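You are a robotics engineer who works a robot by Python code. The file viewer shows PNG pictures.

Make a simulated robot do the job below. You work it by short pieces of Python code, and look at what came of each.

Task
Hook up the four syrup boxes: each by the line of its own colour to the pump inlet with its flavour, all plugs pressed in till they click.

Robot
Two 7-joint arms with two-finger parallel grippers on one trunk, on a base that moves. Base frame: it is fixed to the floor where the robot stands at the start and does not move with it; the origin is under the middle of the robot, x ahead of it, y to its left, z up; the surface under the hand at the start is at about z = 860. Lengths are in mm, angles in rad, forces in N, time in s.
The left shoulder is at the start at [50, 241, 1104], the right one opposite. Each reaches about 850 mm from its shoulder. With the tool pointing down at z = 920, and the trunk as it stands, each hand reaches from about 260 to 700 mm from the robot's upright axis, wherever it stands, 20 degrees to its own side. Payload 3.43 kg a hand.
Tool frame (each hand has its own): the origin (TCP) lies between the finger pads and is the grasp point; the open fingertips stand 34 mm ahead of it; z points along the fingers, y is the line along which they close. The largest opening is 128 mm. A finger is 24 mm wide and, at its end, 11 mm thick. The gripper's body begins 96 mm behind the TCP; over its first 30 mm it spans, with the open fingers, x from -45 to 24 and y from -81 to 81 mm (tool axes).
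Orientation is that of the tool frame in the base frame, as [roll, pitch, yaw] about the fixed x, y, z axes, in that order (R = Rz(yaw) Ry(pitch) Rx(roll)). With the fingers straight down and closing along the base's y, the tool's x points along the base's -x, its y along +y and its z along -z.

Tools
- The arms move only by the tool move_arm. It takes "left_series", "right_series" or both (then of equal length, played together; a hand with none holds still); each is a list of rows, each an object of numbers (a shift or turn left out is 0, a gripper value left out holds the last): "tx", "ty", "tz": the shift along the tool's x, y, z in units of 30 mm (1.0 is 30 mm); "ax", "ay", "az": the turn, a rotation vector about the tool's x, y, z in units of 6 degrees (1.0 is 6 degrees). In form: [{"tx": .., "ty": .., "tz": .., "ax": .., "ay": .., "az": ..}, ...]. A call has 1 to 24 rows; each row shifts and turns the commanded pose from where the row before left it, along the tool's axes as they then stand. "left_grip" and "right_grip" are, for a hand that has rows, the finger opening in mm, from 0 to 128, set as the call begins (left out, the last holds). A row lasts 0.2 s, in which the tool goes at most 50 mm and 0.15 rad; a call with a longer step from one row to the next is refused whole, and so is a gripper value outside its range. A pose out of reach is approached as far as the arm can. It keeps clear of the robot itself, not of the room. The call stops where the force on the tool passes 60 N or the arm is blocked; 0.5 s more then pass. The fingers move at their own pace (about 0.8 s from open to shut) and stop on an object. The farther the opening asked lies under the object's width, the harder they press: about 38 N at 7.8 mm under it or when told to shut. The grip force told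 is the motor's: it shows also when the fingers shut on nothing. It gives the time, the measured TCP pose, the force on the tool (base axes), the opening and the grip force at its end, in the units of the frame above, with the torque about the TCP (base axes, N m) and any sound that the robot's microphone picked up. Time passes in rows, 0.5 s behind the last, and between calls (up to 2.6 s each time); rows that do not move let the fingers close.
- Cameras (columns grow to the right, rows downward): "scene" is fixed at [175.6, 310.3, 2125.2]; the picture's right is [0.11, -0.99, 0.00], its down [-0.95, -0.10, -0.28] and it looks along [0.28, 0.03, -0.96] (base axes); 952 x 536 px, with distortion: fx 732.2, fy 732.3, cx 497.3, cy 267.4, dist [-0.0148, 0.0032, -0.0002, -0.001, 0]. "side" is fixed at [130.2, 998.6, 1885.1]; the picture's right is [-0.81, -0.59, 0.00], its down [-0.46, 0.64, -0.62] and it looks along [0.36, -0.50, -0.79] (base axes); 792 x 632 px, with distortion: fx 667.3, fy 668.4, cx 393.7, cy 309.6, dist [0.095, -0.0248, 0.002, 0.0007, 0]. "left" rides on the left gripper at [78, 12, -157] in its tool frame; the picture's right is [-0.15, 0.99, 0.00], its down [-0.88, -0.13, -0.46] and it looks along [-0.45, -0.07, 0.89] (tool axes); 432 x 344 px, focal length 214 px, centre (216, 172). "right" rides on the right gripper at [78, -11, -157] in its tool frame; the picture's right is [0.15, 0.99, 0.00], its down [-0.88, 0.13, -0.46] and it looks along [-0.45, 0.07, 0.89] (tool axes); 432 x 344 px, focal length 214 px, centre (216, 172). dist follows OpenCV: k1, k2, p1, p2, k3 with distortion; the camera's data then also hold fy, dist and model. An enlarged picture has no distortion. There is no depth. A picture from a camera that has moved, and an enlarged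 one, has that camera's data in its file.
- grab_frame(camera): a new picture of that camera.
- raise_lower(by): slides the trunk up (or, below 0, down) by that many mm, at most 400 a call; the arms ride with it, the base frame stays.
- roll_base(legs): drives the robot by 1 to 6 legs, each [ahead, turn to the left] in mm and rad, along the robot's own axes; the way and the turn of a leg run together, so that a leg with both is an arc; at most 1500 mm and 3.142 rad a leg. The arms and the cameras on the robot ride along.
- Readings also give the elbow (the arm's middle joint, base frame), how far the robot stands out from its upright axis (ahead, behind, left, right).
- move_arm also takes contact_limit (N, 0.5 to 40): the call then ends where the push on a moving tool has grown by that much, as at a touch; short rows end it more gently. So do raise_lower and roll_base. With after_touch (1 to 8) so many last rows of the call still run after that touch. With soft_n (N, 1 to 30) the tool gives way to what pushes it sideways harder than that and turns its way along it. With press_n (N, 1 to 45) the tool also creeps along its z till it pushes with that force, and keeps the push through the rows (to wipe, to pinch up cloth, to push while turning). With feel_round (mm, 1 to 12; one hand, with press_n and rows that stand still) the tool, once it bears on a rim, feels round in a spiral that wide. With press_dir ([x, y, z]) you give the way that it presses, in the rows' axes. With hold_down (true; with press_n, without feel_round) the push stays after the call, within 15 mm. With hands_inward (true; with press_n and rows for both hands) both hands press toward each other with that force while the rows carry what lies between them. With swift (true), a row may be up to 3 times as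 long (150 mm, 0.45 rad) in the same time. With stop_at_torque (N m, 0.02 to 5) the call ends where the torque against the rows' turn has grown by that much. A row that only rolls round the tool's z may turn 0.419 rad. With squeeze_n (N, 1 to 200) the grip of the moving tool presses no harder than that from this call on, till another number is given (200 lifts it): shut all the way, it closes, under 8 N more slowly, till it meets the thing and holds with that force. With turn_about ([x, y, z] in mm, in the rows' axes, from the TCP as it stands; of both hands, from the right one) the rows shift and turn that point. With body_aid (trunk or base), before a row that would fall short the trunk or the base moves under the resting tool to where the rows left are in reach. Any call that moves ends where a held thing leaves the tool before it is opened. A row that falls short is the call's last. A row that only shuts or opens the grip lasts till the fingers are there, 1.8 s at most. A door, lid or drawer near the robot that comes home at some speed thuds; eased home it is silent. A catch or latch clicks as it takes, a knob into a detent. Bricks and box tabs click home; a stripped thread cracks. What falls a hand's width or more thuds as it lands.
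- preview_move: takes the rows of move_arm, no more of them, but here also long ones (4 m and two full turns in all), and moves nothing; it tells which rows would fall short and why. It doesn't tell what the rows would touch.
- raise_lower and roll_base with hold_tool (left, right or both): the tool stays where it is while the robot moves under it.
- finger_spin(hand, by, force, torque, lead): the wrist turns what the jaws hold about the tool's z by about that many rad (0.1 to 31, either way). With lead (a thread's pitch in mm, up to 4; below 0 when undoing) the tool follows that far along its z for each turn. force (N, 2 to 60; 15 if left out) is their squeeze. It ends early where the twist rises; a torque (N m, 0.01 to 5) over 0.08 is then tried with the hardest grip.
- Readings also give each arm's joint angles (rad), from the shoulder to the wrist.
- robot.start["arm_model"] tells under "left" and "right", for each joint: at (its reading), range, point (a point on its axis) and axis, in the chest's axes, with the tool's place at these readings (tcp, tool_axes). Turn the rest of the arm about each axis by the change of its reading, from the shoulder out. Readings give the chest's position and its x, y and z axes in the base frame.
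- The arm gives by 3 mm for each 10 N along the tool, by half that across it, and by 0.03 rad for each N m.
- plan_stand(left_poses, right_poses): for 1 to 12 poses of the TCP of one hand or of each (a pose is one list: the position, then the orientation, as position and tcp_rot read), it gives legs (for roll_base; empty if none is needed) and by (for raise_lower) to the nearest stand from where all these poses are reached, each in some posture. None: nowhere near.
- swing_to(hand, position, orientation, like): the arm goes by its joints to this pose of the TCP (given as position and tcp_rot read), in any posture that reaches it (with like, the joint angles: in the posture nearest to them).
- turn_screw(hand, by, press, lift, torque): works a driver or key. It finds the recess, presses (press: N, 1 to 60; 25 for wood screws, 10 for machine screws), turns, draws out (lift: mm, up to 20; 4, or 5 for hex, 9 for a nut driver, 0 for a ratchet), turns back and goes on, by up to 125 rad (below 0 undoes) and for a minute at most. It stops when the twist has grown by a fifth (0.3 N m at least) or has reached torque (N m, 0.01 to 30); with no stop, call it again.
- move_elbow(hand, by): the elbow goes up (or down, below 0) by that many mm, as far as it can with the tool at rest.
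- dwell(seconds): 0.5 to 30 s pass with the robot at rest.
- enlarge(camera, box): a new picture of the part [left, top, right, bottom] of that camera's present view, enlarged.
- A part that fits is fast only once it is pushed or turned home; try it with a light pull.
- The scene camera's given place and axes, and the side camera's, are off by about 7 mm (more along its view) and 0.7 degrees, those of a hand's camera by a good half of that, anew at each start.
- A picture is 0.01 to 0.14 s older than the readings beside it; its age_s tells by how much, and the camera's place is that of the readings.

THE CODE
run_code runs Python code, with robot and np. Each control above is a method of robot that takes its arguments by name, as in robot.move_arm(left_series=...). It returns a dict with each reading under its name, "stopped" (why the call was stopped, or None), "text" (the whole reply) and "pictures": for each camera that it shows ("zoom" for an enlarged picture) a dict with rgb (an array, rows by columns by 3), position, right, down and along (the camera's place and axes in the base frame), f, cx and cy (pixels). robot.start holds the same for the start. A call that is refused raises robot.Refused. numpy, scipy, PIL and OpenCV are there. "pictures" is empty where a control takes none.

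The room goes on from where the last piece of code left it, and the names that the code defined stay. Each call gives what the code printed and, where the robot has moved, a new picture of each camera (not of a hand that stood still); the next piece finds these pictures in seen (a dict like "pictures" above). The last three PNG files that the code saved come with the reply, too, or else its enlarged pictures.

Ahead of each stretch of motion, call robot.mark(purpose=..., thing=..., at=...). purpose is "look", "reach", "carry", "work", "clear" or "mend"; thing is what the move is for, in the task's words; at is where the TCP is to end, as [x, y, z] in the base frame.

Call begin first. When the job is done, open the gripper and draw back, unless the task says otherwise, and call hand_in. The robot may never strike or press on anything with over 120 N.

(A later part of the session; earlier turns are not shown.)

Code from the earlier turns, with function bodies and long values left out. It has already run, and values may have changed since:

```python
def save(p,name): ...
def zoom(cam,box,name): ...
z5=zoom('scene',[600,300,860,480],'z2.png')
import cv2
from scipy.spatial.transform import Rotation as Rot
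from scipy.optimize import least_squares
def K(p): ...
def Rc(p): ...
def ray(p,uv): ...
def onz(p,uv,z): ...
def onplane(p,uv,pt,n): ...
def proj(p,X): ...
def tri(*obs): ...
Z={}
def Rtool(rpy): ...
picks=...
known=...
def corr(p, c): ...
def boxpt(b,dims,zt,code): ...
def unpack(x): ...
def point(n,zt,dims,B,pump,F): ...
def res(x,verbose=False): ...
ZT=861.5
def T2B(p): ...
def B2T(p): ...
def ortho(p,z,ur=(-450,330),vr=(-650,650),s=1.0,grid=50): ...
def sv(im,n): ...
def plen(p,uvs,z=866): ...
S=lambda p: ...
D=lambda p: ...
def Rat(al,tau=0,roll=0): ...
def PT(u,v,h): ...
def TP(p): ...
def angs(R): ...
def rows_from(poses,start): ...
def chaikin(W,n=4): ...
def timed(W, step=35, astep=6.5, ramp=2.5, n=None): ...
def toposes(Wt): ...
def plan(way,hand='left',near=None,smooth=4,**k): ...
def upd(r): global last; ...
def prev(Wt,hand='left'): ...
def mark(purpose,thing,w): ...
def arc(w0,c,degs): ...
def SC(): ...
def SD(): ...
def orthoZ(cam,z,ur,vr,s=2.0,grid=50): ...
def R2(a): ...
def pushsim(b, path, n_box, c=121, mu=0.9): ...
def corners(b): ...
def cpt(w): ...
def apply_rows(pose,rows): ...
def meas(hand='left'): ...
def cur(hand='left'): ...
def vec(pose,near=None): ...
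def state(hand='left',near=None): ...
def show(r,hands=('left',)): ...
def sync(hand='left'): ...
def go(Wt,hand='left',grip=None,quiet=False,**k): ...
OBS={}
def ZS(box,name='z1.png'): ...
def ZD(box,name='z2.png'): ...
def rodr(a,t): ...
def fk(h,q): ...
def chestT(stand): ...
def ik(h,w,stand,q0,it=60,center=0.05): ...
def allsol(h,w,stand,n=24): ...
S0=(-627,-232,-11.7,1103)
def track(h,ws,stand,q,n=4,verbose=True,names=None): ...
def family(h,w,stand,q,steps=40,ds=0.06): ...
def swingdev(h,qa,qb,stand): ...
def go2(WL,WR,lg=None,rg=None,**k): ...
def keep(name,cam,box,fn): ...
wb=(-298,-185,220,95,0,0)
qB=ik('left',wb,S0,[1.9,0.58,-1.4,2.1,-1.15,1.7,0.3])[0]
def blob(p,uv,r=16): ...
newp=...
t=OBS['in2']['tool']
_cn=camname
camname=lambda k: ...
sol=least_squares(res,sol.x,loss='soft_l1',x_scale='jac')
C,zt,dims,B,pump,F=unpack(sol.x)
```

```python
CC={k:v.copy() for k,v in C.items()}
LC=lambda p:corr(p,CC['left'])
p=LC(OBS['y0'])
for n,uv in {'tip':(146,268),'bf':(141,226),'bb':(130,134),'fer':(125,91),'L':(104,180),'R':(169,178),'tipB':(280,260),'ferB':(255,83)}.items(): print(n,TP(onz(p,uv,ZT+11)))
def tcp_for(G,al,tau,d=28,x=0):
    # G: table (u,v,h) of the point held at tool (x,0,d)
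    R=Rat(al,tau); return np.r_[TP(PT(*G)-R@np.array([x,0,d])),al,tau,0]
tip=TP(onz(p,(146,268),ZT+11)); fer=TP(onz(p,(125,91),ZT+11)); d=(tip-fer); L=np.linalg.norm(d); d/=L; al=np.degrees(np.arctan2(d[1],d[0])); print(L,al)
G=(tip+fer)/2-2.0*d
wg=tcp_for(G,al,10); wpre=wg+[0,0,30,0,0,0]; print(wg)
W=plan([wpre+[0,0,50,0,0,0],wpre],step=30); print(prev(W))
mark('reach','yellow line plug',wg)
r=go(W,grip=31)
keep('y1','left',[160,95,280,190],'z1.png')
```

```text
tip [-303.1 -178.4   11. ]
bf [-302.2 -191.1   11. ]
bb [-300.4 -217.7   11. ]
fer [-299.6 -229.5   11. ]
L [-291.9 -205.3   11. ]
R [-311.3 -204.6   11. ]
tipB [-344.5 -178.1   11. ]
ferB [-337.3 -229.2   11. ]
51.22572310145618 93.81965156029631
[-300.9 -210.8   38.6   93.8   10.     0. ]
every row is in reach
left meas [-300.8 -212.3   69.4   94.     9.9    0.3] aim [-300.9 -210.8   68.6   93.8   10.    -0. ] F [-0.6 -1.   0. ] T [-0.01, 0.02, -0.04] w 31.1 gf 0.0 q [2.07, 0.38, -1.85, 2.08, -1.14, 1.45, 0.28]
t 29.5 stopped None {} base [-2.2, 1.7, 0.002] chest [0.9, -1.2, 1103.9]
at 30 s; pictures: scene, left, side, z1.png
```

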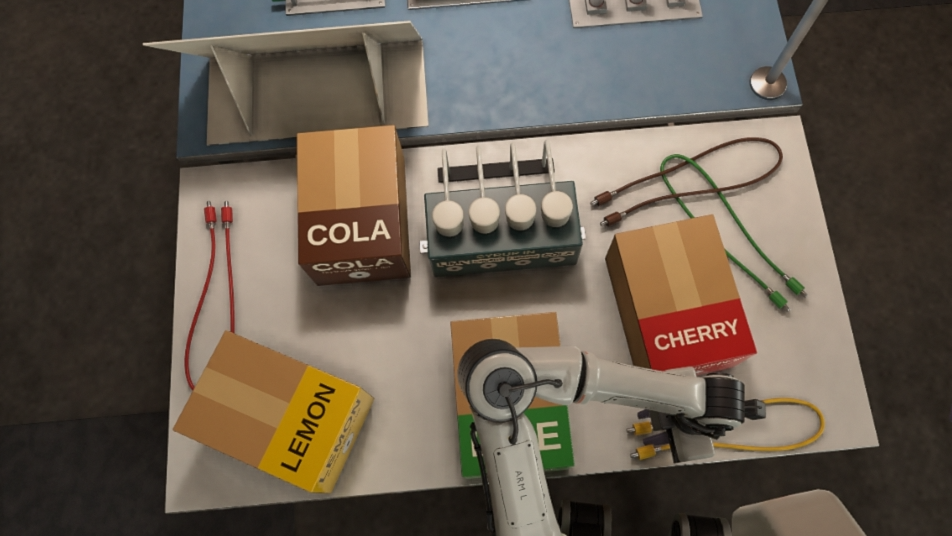

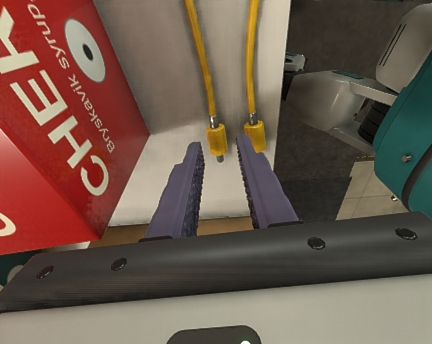

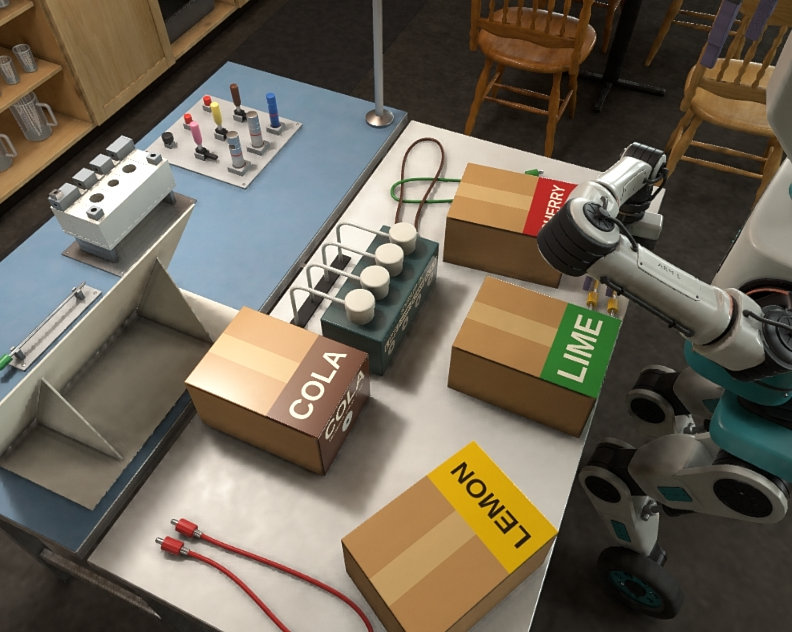

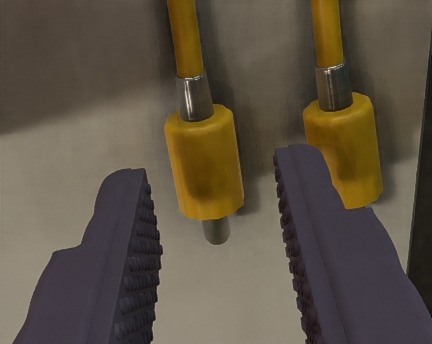

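```python
p=LC(OBS['y1']); t=OBS['y1']['tool']
def intool(X,t): return t[1].T@(X-t[0])
def ontool(p,uv,t,axis,val): return intool(onplane(p,uv,t[0]+t[1][:,axis]*val,t[1][:,axis]),t)
for n,uv in {'tip':(217,239),'fer':(191,76),'L':(171,165),'R':(240,155),'Bl':(308,140),'tipcheck':(217,243)}.items(): print(n,TP(onz(p,uv,ZT+11)))
for n,uv in {'Lin':(145,168),'Rin':(277,148),'Lout':(104,176),'Rout':(318,148)}.items(): print(n,ontool(p,uv,t,2,34), ontool(OBS['y1'],uv,t,2,34))
print(tri((p,(191,76)),(LC(OBS['y0']),(125,91))))
print(vec(meas()),TP(t[0]+t[1]@[0,0,28]))
```

```text
tip [-301.9 -177.9   11. ]
fer [-298.5 -230.5   11. ]
L [-290.5 -204.6   11. ]
R [-310.3 -205.9   11. ]
Bl [-329.5 -208.9   11. ]
tipcheck [-301.8 -176.4   11. ]
Lin [ 11.7 -15.4  34. ] [ 14.5 -10.6  34. ]
Rin [11.9 18.  34. ] [14.8 23.6 34. ]
Lout [ 11.1 -26.   34. ] [ 13.9 -21.5  34. ]
Rout [10.4 28.1 34. ] [13.3 33.9 34. ]
(array([320.5,  69.3, 869.7]), [0.6, 0.6])
[-300.8 -212.3   69.4   94.     9.9    0.3] [-301.3 -207.5   41.8]
at 30 s; pictures: none, as the robot has not moved
```

```python
sync()
wg=tcp_for((-299.3,-206.3,5),93.8,10)
W=plan([wg+[0,0,14,0,0,0]],smooth=0,n=3); W=np.vstack([W,[wg+[0,0,14-2*i,0,0,0] for i in range(1,9)]])
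W=np.vstack([W,W[-1]+[0,0,2.5,0,0,0]])
r=go(W,contact_limit=4,after_touch=1); print(r['text'])
keep('y2','left',[160,110,280,205],'z1.png')
```

```text
left meas [-299.1 -210.    34.6   93.8    9.9    0.3] aim [-299.  -211.2   33.1   93.8   10.    -0. ] F [-0.9  0.2  0.7] T [0.0, 0.01, 0.01] w 31.1 gf 0.1 q [2.0, 0.37, -1.91, 2.1, -1.24, 1.4, 0.3]
t 32.7 stopped stopped in row 12 (left hand): the force on the tool changed by as much as was asked; the commanded pose now lies on the row's line, as far along as the tool got {'stopped in row 12 (left hand)': "the force on the tool changed by as much as was asked; the commanded pose now lies on the row's line, as far along as the tool got"} base [-2.2, 1.7, 0.002] chest [0.8, -1.2, 1103.9]
time: 32.7
left_position: [316.5, 88.2, 896.1]
left_tcp_rot: [3.136, 0.172, -1.302]
left_ft_force: [-0.9, 0.0, 0.7]
left_wrist_torque: [0.0, 0.01, 0.01]
left_gripper_width: 31.1
left_gripper_force: 0.1
left_joint angles: [2.004, 0.367, -1.906, 2.101, -1.236, 1.395, 0.3]
left_elbow: [325.4, 333.6, 1225.3]
right_position: [323.8, -308.4, 1225.7]
right_tcp_rot: [3.136, 0.002, 2.908]
right_ft_force: [-0.8, 0.2, 0.3]
right_wrist_torque: [0.03, 0.03, 0.03]
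right_gripper_width: 127.9
right_gripper_force: 0.0
right_joint angles: [2.948, 0.831, -2.243, 1.599, -0.726, 2.009, -2.257]
right_elbow: [106.3, -459.1, 1319.6]
left joints allow a turn about the tool's z of: [3.316, -3.316]
trunk travel left (down, up): [-276.0, 125.0]
robot x, y, heading: [-2.2, 1.7, 0.002]
stands out: [392.0, 280.0, 396.0, 533.0]
chest position: [0.8, -1.2, 1103.9]
chest axes: [[1.0, 0.0, 0.0001], [0.0, 1.0, 0.0], [-0.0001, 0.0, 1.0]]
stopped in row 12 (left hand): the force on the tool changed by as much as was asked; the commanded pose now lies on the row's line, as far along as the tool got
at 33 s; pictures: scene, left, side, z1.png
```

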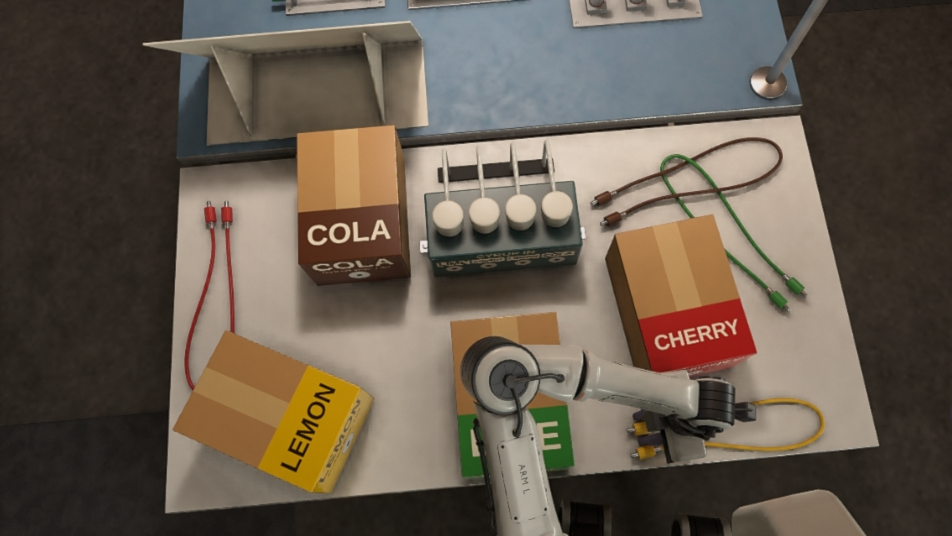

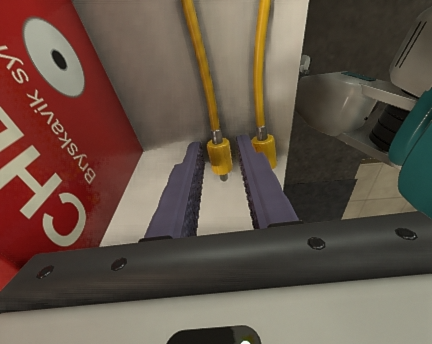

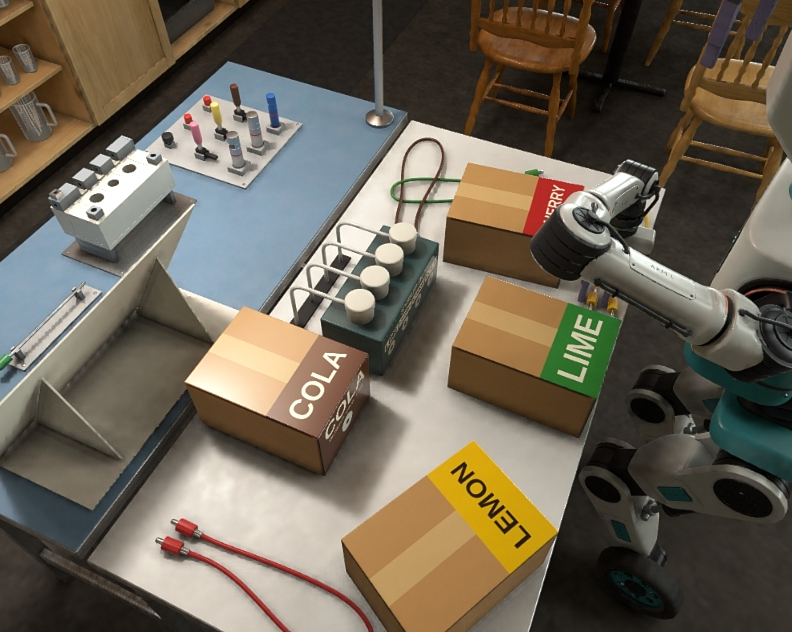

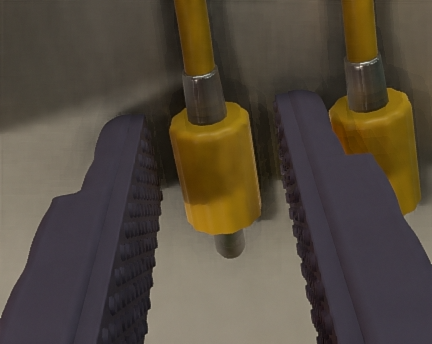

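```python
def hold(hand='left',grip=None,n=1,**k):
    a={hand+'_series':[{'tx':0}]*n,**k}
    if grip is not None: a[hand+'_grip']=grip
    r=upd(robot.move_arm(**a)); show(r,(hand,)); return r
r=hold(grip=0)
s=state()
mark('carry','yellow line plug',(-25,-31,72))
W=plan([(s[0],s[1]+3,85,s[3],10),(-270,-160,120,70,10),(-200,-140,130,35,10)],step=25,astep=6)
print(prev(W)); r=go(W)
keep('y3','left',[160,110,280,205],'z1.png')
```

```text
left meas [-299.1 -209.9   34.6   93.8    9.9    0.3] aim [-299.1 -209.9   34.6   93.8    9.9    0.3] F [ 0.   1.  -0.7] T [-0.03, 0.03, 0.0] w 17.5 gf 38.4 q [2.0, 0.37, -1.91, 2.1, -1.24, 1.4, 0.3]
t 33.5 stopped None {'left_mean force': [0.14, 0.02, 0.53], 'right_mean force': [-0.25, 0.29, 0.0]} base [-2.2, 1.7, 0.002] chest [0.9, -1.2, 1103.9]
every row is in reach
left meas [-201.1 -140.7  129.2   34.9   10.7    0.1] aim [-200. -140.  130.   35.   10.    0.] F [-0.1 -1.3 -0.4] T [-0.01, -0.01, 0.03] w 17.7 gf 38.2 q [2.07, 0.71, -1.73, 2.04, -1.32, 1.66, -1.04]
t 36.6 stopped None {} base [-2.2, 1.7, 0.002] chest [-0.4, 0.1, 1102.9]
at 37 s; pictures: scene, left, side, z1.png
```

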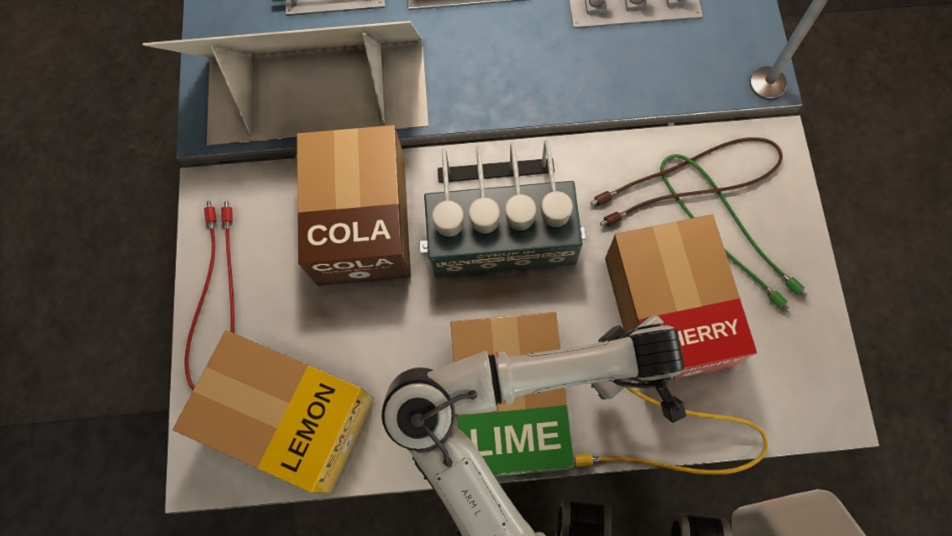

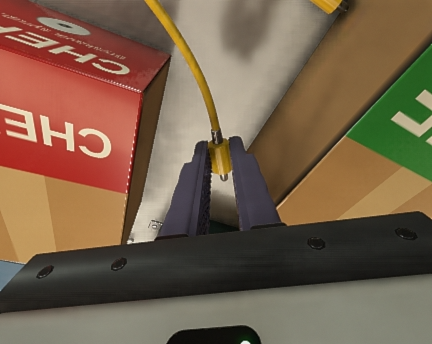

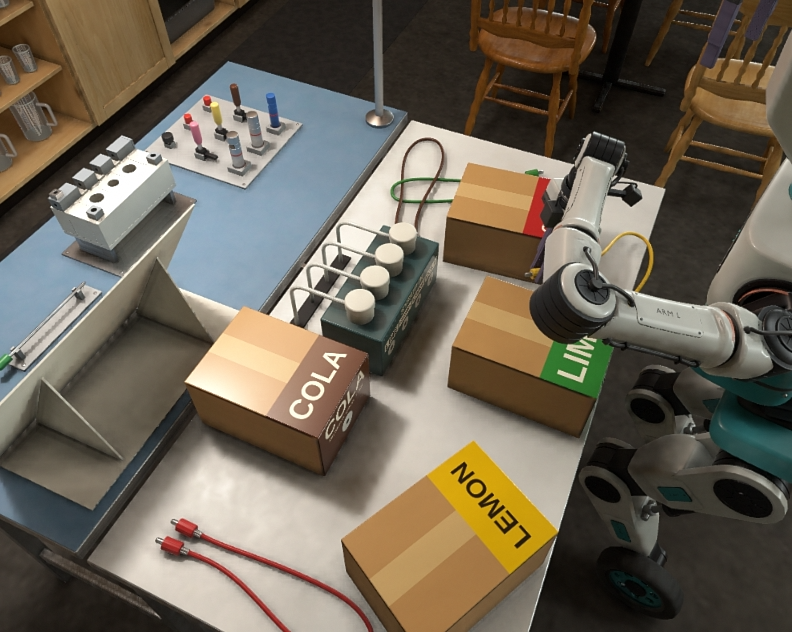

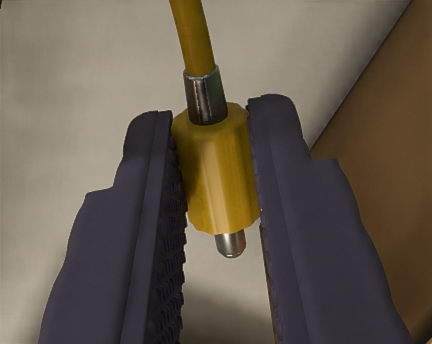

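```python
ya=ZS([560,360,800,495],'z1.png')
yb=ZD([500,190,700,350],'z2.png')
sv(orthoZ('scene',ZT+8,(-420,-160),(-460,-20),2.2,20),'z3.png')
```

```text
at 37 s; pictures: z1.png, z2.png, z3.png
```

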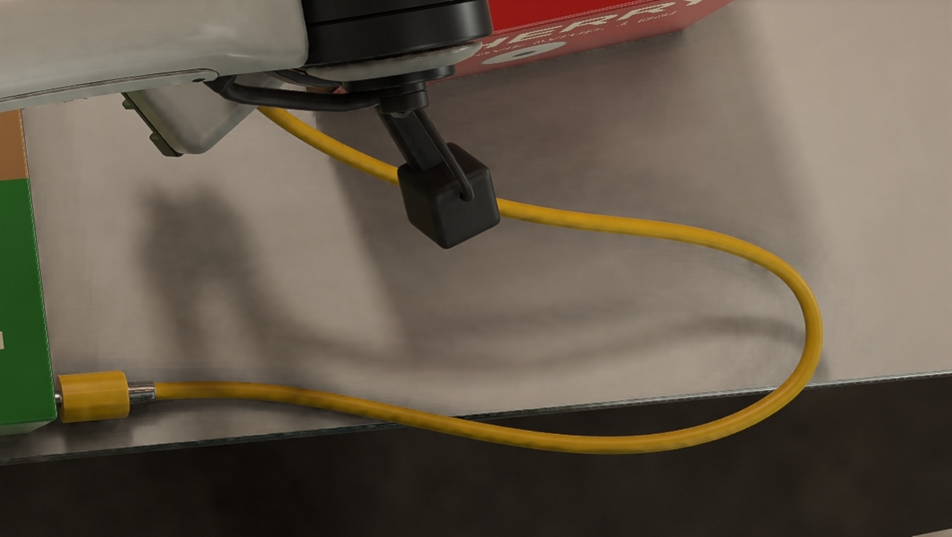

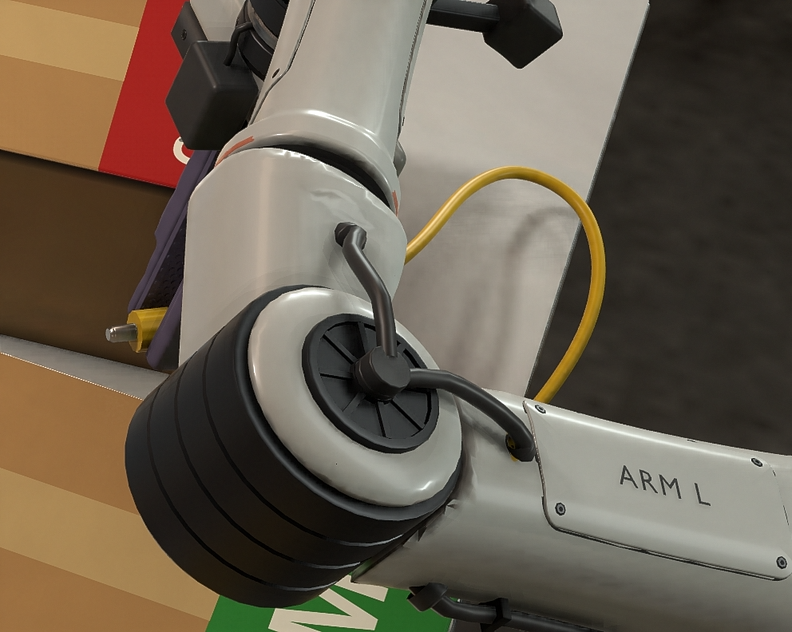

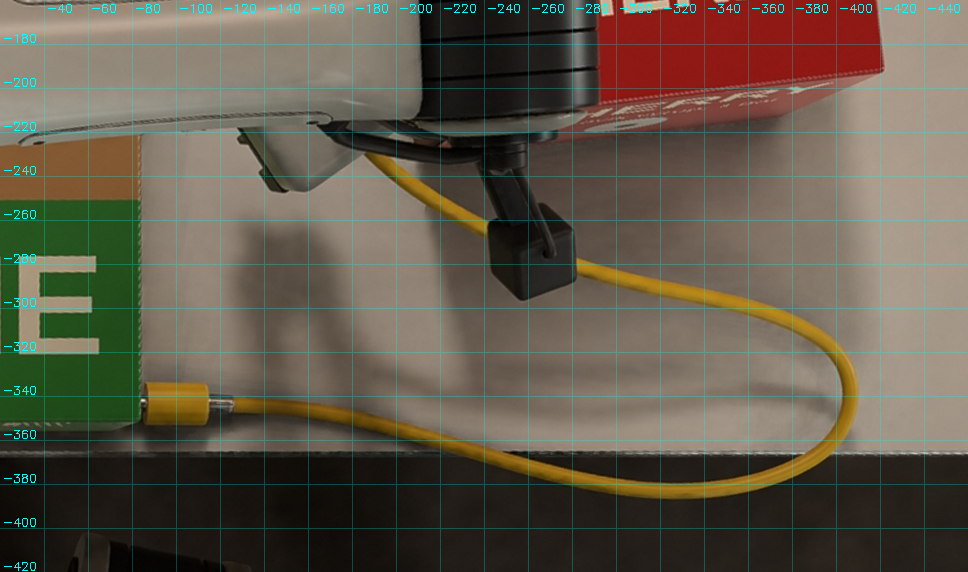

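```python
import time
from scipy.interpolate import splprep,splev
H0=-1.5  # table top in my h
def curve(p,uvs,h=3.0):
    return np.array([TP(onz(p,uv,ZT+h)) for uv in uvs])
def skew(v):
    S_=np.zeros(v.shape[:-1]+(3,3)); S_[...,0,1]=-v[...,2];S_[...,0,2]=v[...,1];S_[...,1,0]=v[...,2];S_[...,1,2]=-v[...,0];S_[...,2,0]=-v[...,1];S_[...,2,1]=v[...,0]; return S_
def Rplug(al,pitch=0,roll=0): return Rot.from_euler('ZYX',[al,-pitch,roll],degrees=True).as_matrix()
BOX={'table':(-51,0,0,313,596,-60,H0),'pump':(58,-1.5,0,60,129,H0,108),'knobs':(59,-1.5,0,23,113,100,149),'cola':(123,254,0.2,120,85,H0,128),'cherry':(-102,-281,6.6,120,85,H0,128),'lime':(-235,14,0,120,85,H0,128),'lemon':(-227,389,62.2,120,85,H0,128)}
def sdf(X,rad):
    out=[]
    for (u,v,a,hx,hy,z0,z1) in BOX.values():
        R=Rplug(a); l=(X-[u,v,(z0+z1)/2])@R; q=np.abs(l)-[hx,hy,(z1-z0)/2]
        idx=np.nonzero(q.max(1)<rad+0.01)[0]
        if not len(idx): continue
        q=q[idx]; qp=np.maximum(q,0); do=np.linalg.norm(qp,axis=1); ins=do<1e-9
        n=np.where(ins[:,None],np.eye(3)[q.argmax(1)],qp/np.maximum(do,1e-9)[:,None])*np.sign(l[idx]); d=np.where(ins,q.max(1),do)-rad[idx]
        m=d<0; out.append((idx[m],-d[m],n[m]@R.T))
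    if not out: return np.zeros(0,int),np.zeros(0),np.zeros((0,3))
    return tuple(np.concatenate(x) for x in zip(*out))
class Rod:
    # frames: x along the hose from end A to end B. links: 0 = plug A, 1..N hose, N+1 = plug B. units: mm, hose weight per mm = 1
    def __init__(s,pts,alA,alB,N=26,Lg=130,mp=200,mu=.5,tw=.7):
        t,_=splprep(np.array(pts)[:,:2].T,s=len(pts)*.5); Y=np.array(splev(np.linspace(0,1,600),t)).T; c=np.r_[0,np.cumsum(np.linalg.norm(np.diff(Y,axis=0),axis=1))]
        X=np.stack([np.interp(np.linspace(0,c[-1],N+1),c,Y[:,i]) for i in(0,1)],1); D_=np.diff(X,axis=0); s.l=np.linalg.norm(D_,axis=1).mean(); s.N=N
        a=np.r_[alA+180,np.degrees(np.arctan2(D_[:,1],D_[:,0])),alB]; s.R=np.array([Rplug(x) for x in a]); s.p0=np.r_[X[0],H0+10.]
        s.rest=np.transpose(s.R[:-1],(0,2,1))@s.R[1:]; s.k=Lg**3/s.l*np.array([tw,1,1]); s.mu=mu
        s.link=np.r_[[0]*4,np.repeat(np.arange(1,N+1),2),[N+1]*4]
        s.off=np.r_[[-49,-36,-16,-5],np.tile([s.l*.25,s.l*.75],N),[5,16,36,49]]
        s.rad=np.r_[[4,9.7,9.7,4.5],[3.5]*(2*N),[4.5,9.7,9.7,4]]; s.m=np.r_[np.array([.1,.4,.4,.1])*mp,[s.l/2]*(2*N),np.array([.1,.4,.4,.1])*mp]
        s.fix={}
    def geo(s,p0=None,R=None):
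        p0=s.p0 if p0 is None else p0; R=s.R if R is None else R
        J=p0+np.vstack([np.zeros(3),np.cumsum(R[1:-1,:,0]*s.l,0)]); org=np.vstack([J[:1],J])
        return org[s.link]+R[s.link,:,0]*s.off[:,None],J
    def plug(s,e):
        X,J=s.geo(); R=s.R[0] if e=='A' else s.R[-1]; d=R[:,0]*(-1 if e=='A' else 1); G=(J[0] if e=='A' else J[-1])+24*d
        return np.r_[G,np.degrees(np.arctan2(d[1],d[0])),np.degrees(np.arcsin(d[2]))]
    def grab(s,e,keep_roll=True):
        R=s.R[0] if e=='A' else s.R[-1]; g=s.plug(e); base=Rplug(g[3],g[4])@(Rplug(180) if e=='A' else np.eye(3)); s.fix[e]=[g[:3],R.copy(),base.T@R]
    def put(s,e,G,al,roll=0):
        s.fix[e][0]=np.array(G,float); s.fix[e][1]=Rplug(al,0,roll)@(Rplug(180) if e=='A' else np.eye(3))@s.fix[e][2]
    def step(s,iters=25):
        N=s.N; n=3+3*(N+2); X0,_=s.geo(); kc=3000.; eps=.05
        ci,cd,cn=sdf(X0,s.rad); fn=np.minimum(kc*cd,3000)
        def parts(p0,R):
            X,J=s.geo(p0,R); rel=np.transpose(s.rest,(0,2,1))@np.transpose(R[:-1],(0,2,1))@R[1:]; th=Rot.from_matrix(rel).as_rotvec()
            i,d,nn=sdf(X,s.rad); dx=X[ci]-X0[ci]; dt=dx-cn*(dx*cn).sum(1)[:,None]; sl=np.sqrt((dt**2).sum(1)+eps**2)
            E=.5*(s.k*th**2).sum()+(s.m*X[:,2]).sum()+.5*kc*(d**2).sum()+(s.mu*fn*sl).sum(); fx=[]
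            for e,(G,Rt,_) in s.fix.items():
                k=0 if e=='A' else N+1; Gc=(J[0]-24*R[0,:,0]) if e=='A' else (J[-1]+24*R[-1,:,0]); ep=Gc-G; er=Rot.from_matrix(R[k]@Rt.T).as_rotvec()
                E+=.5*5e3*ep@ep+.5*2e7*er@er; fx.append((k,Gc,ep,er))
            return E,X,J,th,(i,d,nn),dt,sl,fx
        def jac(X,link,J,R):
            M=np.zeros((len(X),3,N+3,3)); M[:,:,0,:]=np.eye(3); org=np.vstack([J[:1],J])
            seg=-skew(R[1:-1,:,0]*s.l); mask=(np.arange(1,N+1)[None,:]<link[:,None])
            M[:,:,2:N+2,:]=np.transpose(seg,(1,0,2))[None]*mask[:,None,:,None]
            M[np.arange(len(X)),:,1+link,:]=-skew(X-org[link]); return M.reshape(len(X),3,n)
        cur_=parts(s.p0,s.R)
        for it in range(iters):
            E,X,J,th,(i,d,nn),dt,sl,fx=cur_; M=jac(X,s.link,J,s.R); g=(s.m[:,None]*M[:,2,:]).sum(0); Hh=np.eye(n)*2e3; Hh[:3,:3]=np.eye(3)*.05
            for j in range(N+1):
                Rm=s.R[j+1]@rodr(-th[j]/max(np.linalg.norm(th[j]),1e-9),np.linalg.norm(th[j])/2); Kw=(Rm*s.k)@Rm.T; tq=Rm@(s.k*th[j]); a,b=3+3*j,6+3*j
                g[a:b]-=tq; g[b:b+3]+=tq; Hh[a:b,a:b]+=Kw; Hh[b:b+3,b:b+3]+=Kw; Hh[a:b,b:b+3]-=Kw; Hh[b:b+3,a:b]-=Kw
            if len(i): A=np.einsum('ij,ijk->ik',nn,M[i]); g-=kc*d@A; Hh+=kc*A.T@A
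            if len(ci):
                w=s.mu*fn/sl; A=M[ci]-cn[:,:,None]*np.einsum('ij,ijk->ik',cn,M[ci])[:,None,:]; g+=np.einsum('i,ij,ijk->k',w,dt,A); A2=(A*np.sqrt(w)[:,None,None]).reshape(-1,n); Hh+=A2.T@A2
            for k,Gc,ep,er in fx:
                A=jac(Gc[None],np.array([k]),J,s.R)[0]; g+=5e3*ep@A; Hh+=5e3*A.T@A; g[3+3*k:6+3*k]+=2e7*er; Hh[3+3*k:6+3*k,3+3*k:6+3*k]+=2e7*np.eye(3)
            dq=-np.linalg.solve(Hh,g); a=min(1,6/max(np.abs(M.reshape(-1,n)@dq).max(),1e-9))
            for _ in range(8):
                p0=s.p0+a*dq[:3]; R=Rot.from_rotvec(a*dq[3:].reshape(-1,3)).as_matrix()@s.R; new=parts(p0,R)
                if new[0]<E: break
                a/=2.5
            else: break
            s.p0,s.R,cur_=p0,R,new
            if E-new[0]<.5: break
        s.force={k:-5e3*ep for k,Gc,ep,er in cur_[7]}
    def settle(s,n=4):
        for _ in range(n): s.step()
    def move(s,e,Gs,ds=8,log=None):
        # Gs rows: u,v,h,alpha of the grasp point
        Gs=np.array(Gs,float); c=np.r_[0,np.cumsum(np.linalg.norm(np.diff(Gs[:,:4],axis=0)*[1,1,1,2],axis=1))]
        for t in np.linspace(0,c[-1],int(c[-1]/ds)+2)[1:]:
            g=[np.interp(t,c,Gs[:,j]) for j in range(4)]; s.put(e,g[:3],g[3]); s.step()
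            if log is not None: log.append(s.geo()[0])
        s.settle(3)
def Gof(w,d=26.7): return np.r_[TP(PT(*w[:3])+Rat(*w[3:6])[:,2]*d),w[3]]
S2=lambda p:corr(p,CC['scene']); D2=lambda p:corr(p,CC['side'])
yel0=curve(S2(z5),[(261,373),(340,358),(450,329),(560,304),(640,298),(715,315),(750,365),(730,412),(660,439),(570,442),(450,434),(350,429),(271,439)],5)
Wy1=np.vstack([[-299.1,-209.9,34.6,93.8,10,0],W])
obsS=[(263,109),(320,143),(390,174),(510,208),(620,225),(720,242),(790,275),(813,330),(790,390),(720,430),(620,445),(500,434),(400,414),(300,396),(200,389),(157,391)]
obsD=[(410,254),(445,210),(480,183),(520,173),(565,190),(592,230),(598,280),(580,345),(542,400)]
def dist2poly(Q,P_):
    A,B_=P_[:-1],P_[1:]; D_=B_-A; t=np.clip(((np.array(Q,float)[:,None]-A)*D_).sum(2)/np.maximum((D_**2).sum(1),1e-9),0,1); return np.linalg.norm(np.array(Q,float)[:,None]-A-t[...,None]*D_,axis=2).min(1)
def toB(X): return T2B(X+[0,0,ZT])
def simY(Lg,mp,mu,tw=.7):
    r=Rod(yel0,93.8,98,Lg=Lg,mp=mp,mu=mu,tw=tw); r.settle(); r.grab('A'); r.move('A',[Gof(w) for w in Wy1]); return r
for Lg,mp in [(100,200),(130,200),(160,200),(200,200),(130,80),(160,80),(160,400)]:
    t0=time.time(); r_=simY(Lg,mp,.5); X=r_.geo()[0]
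    print(Lg,mp,r_.plug('B'),'maxv',X[:,1].min().round(),'apex',X[X[:,1].argmin()],'err',dist2poly(obsS,proj(ya,toB(X))).mean().round(1),dist2poly(obsD,proj(yb,toB(X))).mean().round(1),round(time.time()-t0,1))
print(TP(tri((ya,(812,330)),(yb,(540,177)))[0]))
```

```text
100 200 [-336.6 -206.     8.6   73.8    3.8] maxv -429.0 apex [-284.1 -429.5    2. ] err 54.2 33.6 3.7
130 200 [-358.2 -152.2    8.5   99.4    3.1] maxv -416.0 apex [-273.6 -415.9    2.3] err 54.4 55.9 4.0
160 200 [-363.4 -121.6    8.3  103.7    1.7] maxv -405.0 apex [-294.8 -405.1    5.7] err 46.1 48.4 3.6
200 200 [-351.4  -99.8    8.2   93.4   -0. ] maxv -393.0 apex [-338.1 -392.8   12.2] err 14.9 16.5 3.5
130 80 [-418.9 -210.6 -127.5  136.6  -53.1] maxv -406.0 apex [-293.1 -406.4    8.5] err 77.3 38.9 4.1
160 80 [-319.3 -239.6 -288.1   88.1  -77.9] maxv -363.0 apex [-367.5 -362.8   -5.7] err 56.9 50.3 3.8
160 400 [-357.3 -143.     8.1  103.3    0.4] maxv -415.0 apex [-277.3 -414.6    5. ] err 59.2 63.0 4.0
[-341.  -400.4   23.1]
at 37 s; pictures: none, as the robot has not moved
```

```python
import os; print(os.cpu_count())
def score(a):
    r_=simY(*a); X=r_.geo()[0]
    return a,np.round(r_.plug('B')).tolist(),np.round(X[X[:,1].argmin()]).tolist(),float(dist2poly(obsS,proj(ya,toB(X))).mean().round(1)),float(dist2poly(obsD,proj(yb,toB(X))).mean().round(1))
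t0=time.time()
for a in [(215,200,.5,.7),(235,200,.5,.7),(215,400,.5,.7),(215,400,.8,.7),(215,200,.8,.7),(190,400,.5,.7),(215,200,.5,.35),(215,200,.5,1.4),(190,200,.5,1.4),(240,500,.6,.7),(190,100,.5,.7)]:
    print(score(a))
print(time.time()-t0)
```

```text
2
((215, 200, 0.5, 0.7), [-341.0, -100.0, 8.0, 89.0, -0.0], [-340.0, -393.0, 15.0], 12.5, 15.4)
((235, 200, 0.5, 0.7), [-337.0, -100.0, 8.0, 92.0, -1.0], [-331.0, -394.0, 27.0], 19.0, 18.6)
((215, 400, 0.5, 0.7), [-348.0, -100.0, 8.0, 92.0, -0.0], [-337.0, -393.0, 13.0], 15.0, 18.5)
((215, 400, 0.8, 0.7), [-353.0, -108.0, 8.0, 99.0, -0.0], [-321.0, -401.0, 18.0], 30.3, 34.7)
((215, 200, 0.8, 0.7), [-349.0, -100.0, 8.0, 92.0, -0.0], [-338.0, -393.0, 13.0], 14.4, 16.5)
((190, 400, 0.5, 0.7), [-356.0, -108.0, 8.0, 100.0, -0.0], [-316.0, -400.0, 11.0], 32.3, 37.4)
((215, 200, 0.5, 0.35), [-343.0, -100.0, 8.0, 90.0, -0.0], [-342.0, -393.0, 19.0], 10.4, 13.2)
((215, 200, 0.5, 1.4), [-347.0, -100.0, 8.0, 92.0, -0.0], [-336.0, -393.0, 11.0], 15.2, 18.9)
((190, 200, 0.5, 1.4), [-357.0, -92.0, 8.0, 96.0, 0.0], [-333.0, -388.0, 13.0], 16.7, 17.7)
((240, 500, 0.6, 0.7), [-344.0, -100.0, 8.0, 94.0, -1.0], [-331.0, -395.0, 29.0], 14.7, 17.0)
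((190, 100, 0.5, 0.7), [-357.0, -92.0, 8.0, 95.0, 0.0], [-336.0, -388.0, 14.0], 16.3, 15.8)
43.54880499839783
at 37 s; pictures: none, as the robot has not moved
```

```python
import copy
PAR=dict(Lg=220,mp=250,mu=.6,tw=.5)
def draw(shapes,name='z1.png',s=.9,ur=(-560,300),vr=(-640,640)):
    im=np.full((int((ur[1]-ur[0])*s),int((vr[1]-vr[0])*s),3),60,'uint8'); px=lambda u,v:(int((vr[1]-v)*s),int((ur[1]-u)*s))
    for k,(u,v,a,hx,hy,z0,z1) in BOX.items():
        P_=[np.array([u,v])+R2(np.radians(a))@[x*hx,y*hy] for x,y in((1,1),(1,-1),(-1,-1),(-1,1))]; cv2.fillPoly(im,[np.array([px(*p) for p in P_])],(215,215,215) if k=='table' else (160,140,120))
    for X,col in shapes:
        cv2.polylines(im,[np.array([px(*x[:2]) for x in X])],False,col,2,cv2.LINE_AA)
        for a,b in((1,2),(-2,-3)): cv2.line(im,px(*X[a,:2]),px(*X[b,:2]),col,int(14*s))
        for i in range(8,len(X)-4,8): cv2.putText(im,str(int(X[i,2])),px(*X[i,:2]),0,.38,(0,0,160) if X[i,0]>-364 else (160,200,255),1)
    sv(im,name)
rY=Rod(yel0,93.8,98,**PAR); rY.settle(); rY.grab('A'); rY.move('A',[Gof(w) for w in Wy1]); print(rY.plug('B'))
outs=[(rY.geo()[0],(120,120,120))]
for way,col in (([(-110,-125,125,35,10),(-60,-70,100,20,10),(-52,-31,71,0,10)],(220,160,0)),([(-120,-110,110,10,10),(-52,-31,71,0,10)],(200,0,200)),([(-110,-110,200,30,10),(-52,-31,200,0,10),(-52,-31,71,0,10)],(0,150,0))):
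    r_=copy.deepcopy(rY); Wt=plan(way); log=[]; r_.move('A',[Gof(state())]+[Gof(w) for w in Wt]+[(-17,-31,44,0)],log=log)
    print(r_.plug('B'),'min u of B',min(x[-3,0] for x in log).round(),'F',r_.force); outs.append((r_.geo()[0],col))
draw(outs)
```

```text
[-343.9  -99.8    8.2   90.8   -0.4]
[-342.2  -85.8    8.3  153.4    2.9] min u of B -343.0 F {0: array([29023.1,  2626.1, -1257.8])}
[-345.2  -99.5    8.1   90.7    0.3] min u of B -345.0 F {0: array([29609.3,  2853.3, -1029.6])}
[-333.1  -82.3   19.7  172.9  -44. ] min u of B -342.0 F {0: array([28109.2,   325.4, -2105.4])}
at 37 s; pictures: z1.png
```

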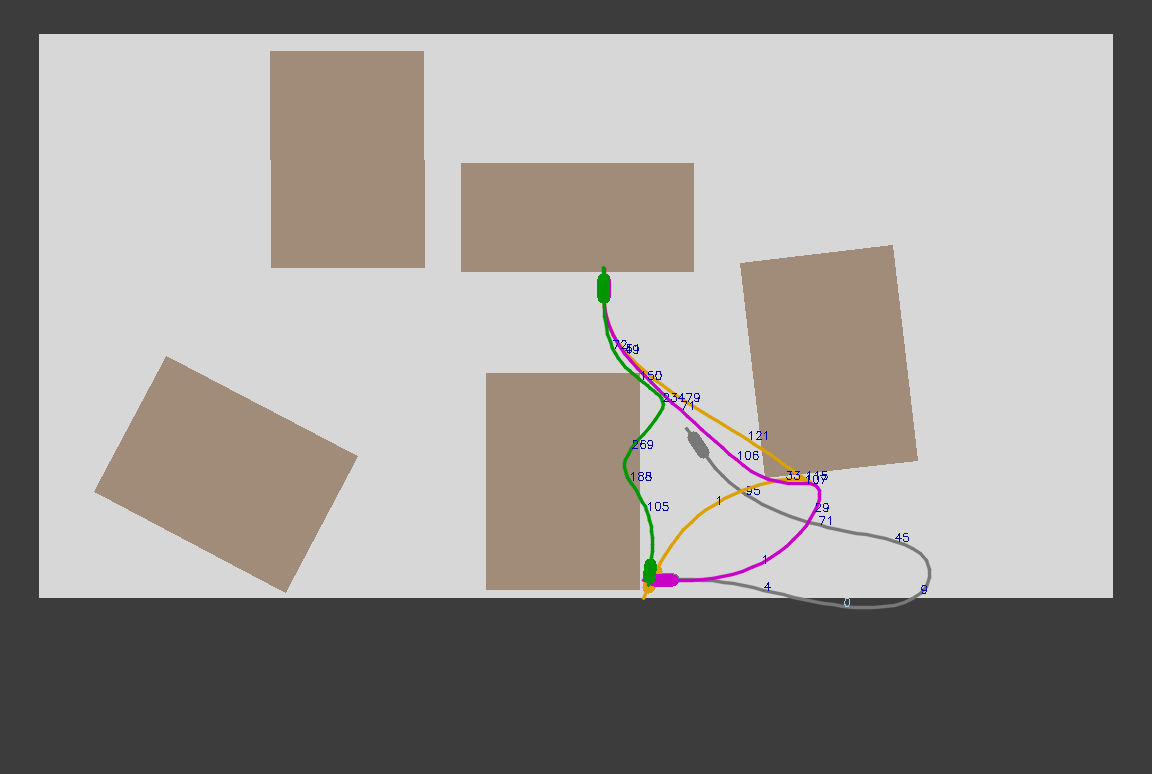

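```python
from concurrent.futures import ProcessPoolExecutor
import multiprocessing as mp_
VAR=[dict(Lg=220,mp=250,mu=.6,tw=.5),dict(Lg=200,mp=200,mu=.35,tw=.5),dict(Lg=235,mp=400,mu=.9,tw=.7),dict(Lg=215,mp=200,mu=.9,tw=.35)]
def mkY(par):
    r_=Rod(yel0,93.8,98,**par); r_.settle(); r_.grab('A'); r_.move('A',[Gof(w) for w in Wy1]); return r_
RY=[mkY(p) for p in VAR]
g0=Gof(state())
def gpath(way,g=None): return chaikin([g0 if g is None else g]+[list(w) for w in way],3)
def trial(rods,e,way,g=None,other=None):
    o=other or ('B' if e=='A' else 'A'); outs=[]
    for r0 in rods:
        r_=copy.deepcopy(r0); log=[]; r_.move(e,gpath(way,g),log=log,ds=10); k=-3 if o=='B' else 2
        outs.append(r_); print('    ',np.round(r_.plug(o)),'minu',round(min(x[k,0] for x in log)),'minh',round(min(x[k,2] for x in log)),'maxh hose',round(r_.geo()[0][:,2].max()))
    return outs
COL=[(220,160,0),(200,0,200),(0,150,0),(0,120,220)]
res_={}
for nm,way in {'low':[(-130,-120,45,10),(-70,-50,44,0),(-32,-31,44,0)],
               'back':[(-180,-175,80,20),(-120,-150,50,-10),(-70,-60,44,-10),(-32,-31,44,0)],
               'yaw':[(-150,-130,60,60),(-60,-80,44,60),(-50,-40,44,30),(-32,-31,44,0)]}.items():
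    print(nm); res_[nm]=trial(RY,'A',way)
for i,nm in enumerate(res_): draw([(r_.geo()[0],c) for r_,c in zip(res_[nm],COL)],'z%d.png'%(i+1),s=1.2,ur=(-480,100),vr=(-450,200))
```

```text
low
     [-363.  -92.   10.   44.   -5.] minu -368 minh 8 maxh hose 44
     [-371.  -76.    5.  178.  -23.] minu -367 minh 8 maxh hose 95
     [-362.  -97.    8.   67.    1.] minu -365 minh 8 maxh hose 56
     [-368.  -95.   10.   54.   -4.] minu -373 minh 8 maxh hose 56
back
     [-360.  -94.    8.   52.   -1.] minu -365 minh 8 maxh hose 58
     [-361.  -92.    9.   45.   -3.] minu -366 minh 8 maxh hose 47
     [-360.  -98.    8.   68.    1.] minu -363 minh 8 maxh hose 60
     [-366.  -96.    8.   61.   -1.] minu -370 minh 8 maxh hose 82
yaw
     [-348.  -99.    8.   84.   -0.] minu -348 minh 8 maxh hose 115
     [-351.  -99.    8.   75.   -0.] minu -353 minh 8 maxh hose 107
     [-351.  -99.    8.   91.    1.] minu -351 minh 8 maxh hose 114
     [-359.  -99.    8.   78.   -0.] minu -361 minh 8 maxh hose 107
at 37 s; pictures: z1.png, z2.png, z3.png
```

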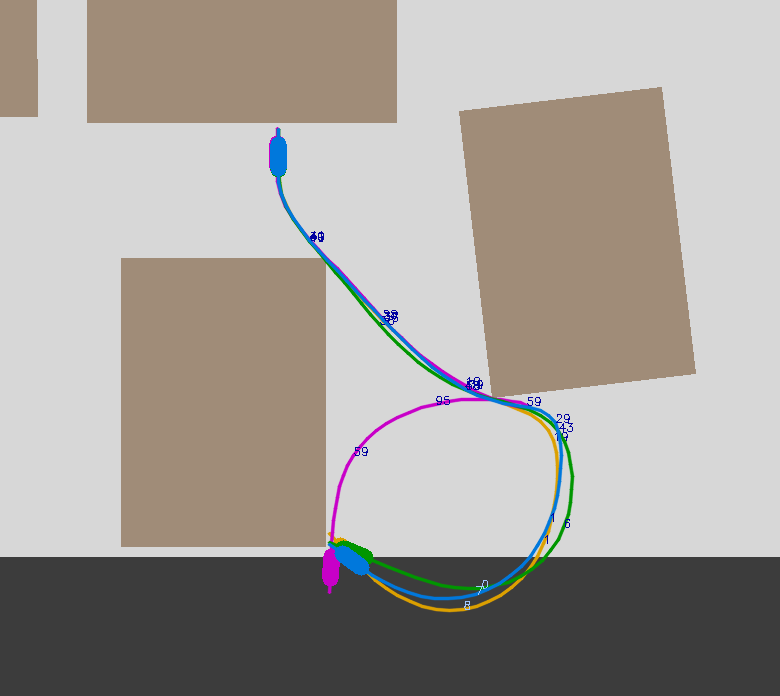

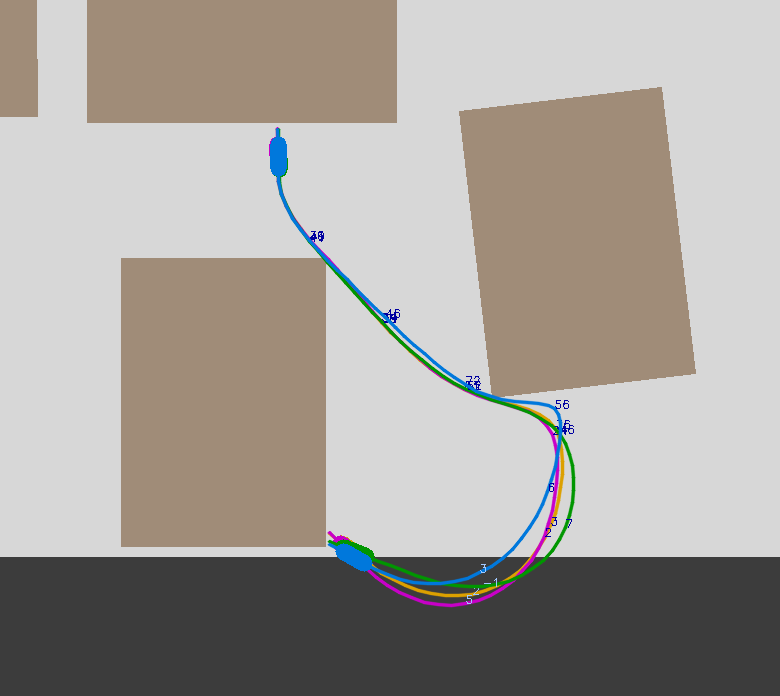

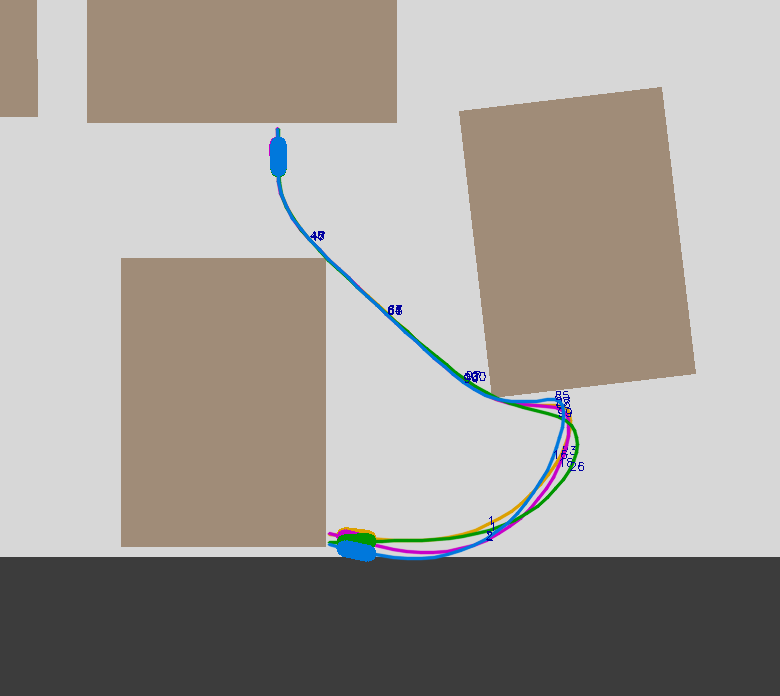

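```python
def trial(rods,e,way,g=None,other=None,snap=None):
    o=other or ('B' if e=='A' else 'A'); outs=[]
    for r0 in rods:
        r_=copy.deepcopy(r0); log=[]; r_.move(e,gpath(way,g),log=log,ds=12); k=-3 if o=='B' else 2; r_.log=log
        outs.append(r_); print('    ',np.round(r_.plug(o)),'minu',round(min(x[k,0] for x in log)),'minh',round(min(x[k,2] for x in log)),'maxh hose',round(r_.geo()[0][:,2].max()))
    return outs
up=trial(RY,'A',[(-200,-190,180,50),(-170,-190,380,50)])
for r_ in up: print(r_.geo()[0][:,2].min())
draw([(r_.geo()[0],c) for r_,c in zip(up,COL)],'z1.png',s=1.2,ur=(-480,100),vr=(-450,200))
```

```text
[-262. -181.   23.   84.  -54.] minu -343 minh 8 maxh hose 380
     [-270. -151.   21.   91.  -48.] minu -343 minh 8 maxh hose 380
     [-295. -176.   23.   95.  -56.] minu -348 minh 9 maxh hose 380
     [-266. -173.   22.   87.  -50.] minu -351 minh 8 maxh hose 380
2.4755699761735954
2.466333757966545
2.468658478621144
2.476062651192464
at 37 s; pictures: z1.png
```

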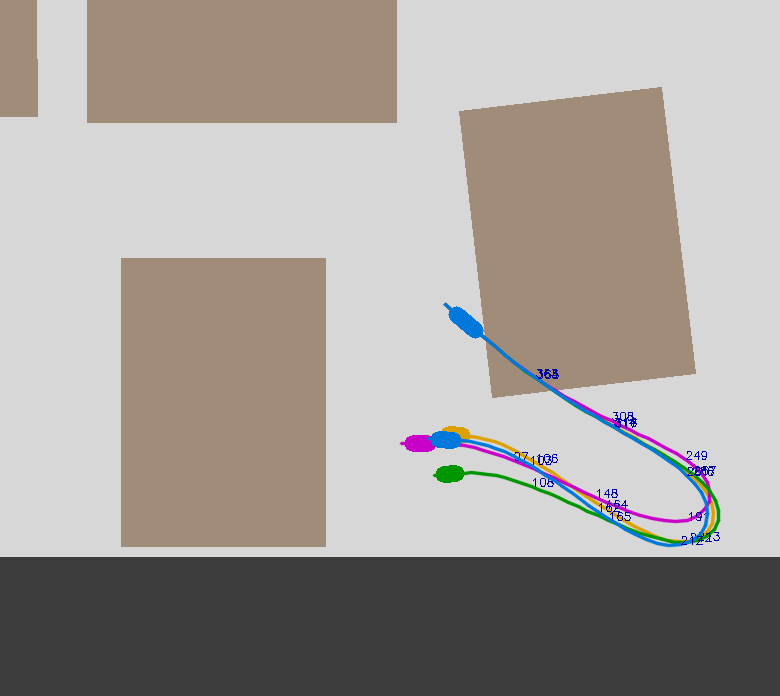

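```python
res_={}
for nm,way in {'a':[(-190,-190,230,50),(-120,-190,280,40),(-60,-110,180,20),(-45,-40,70,0),(-32,-31,44,0)],
               'b':[(-170,-200,200,60),(-70,-200,230,60),(-50,-100,130,30),(-45,-40,60,0),(-32,-31,44,0)],
               'c':[(-190,-190,230,35),(-130,-170,300,0),(-50,-130,250,0),(-45,-60,90,0),(-32,-31,44,0)]}.items():
    print(nm); res_[nm]=trial(RY,'A',way)
for i,nm in enumerate(res_): draw([(r_.geo()[0],c) for r_,c in zip(res_[nm],COL)],'z%d.png'%(i+1),s=1.2,ur=(-480,100),vr=(-450,200))
```

```text
a
     [-335.  -93.   12.  130.  -19.] minu -343 minh 8 maxh hose 161
     [-381.  -73.   -4.  150.  -23.] minu -344 minh 8 maxh hose 150
     [-338.  -86.   13.  155.  -26.] minu -348 minh 9 maxh hose 193
     [-343.  -89.    8.  134.    1.] minu -351 minh 8 maxh hose 147
b
     [-241. -547.   12. -112.  -20.] minu -373 minh 3 maxh hose 153
     [-258. -519.   12. -129.  -19.] minu -378 minh -10 maxh hose 151
     [-321. -104.   14.  162.  -28.] minu -348 minh 9 maxh hose 201
     [-234. -558.   12. -105.  -21.] minu -356 minh 8 maxh hose 150
c
     [-329.  -90.   13.  137.  -24.] minu -343 minh 8 maxh hose 168
     [-340.  -88.    9.  140.    5.] minu -344 minh 8 maxh hose 153
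     [-332.  -85.   13.  152.  -26.] minu -350 minh 9 maxh hose 195
     [-335.  -92.    8.  138.    1.] minu -351 minh 8 maxh hose 147
at 37 s; pictures: z1.png, z2.png, z3.png
```

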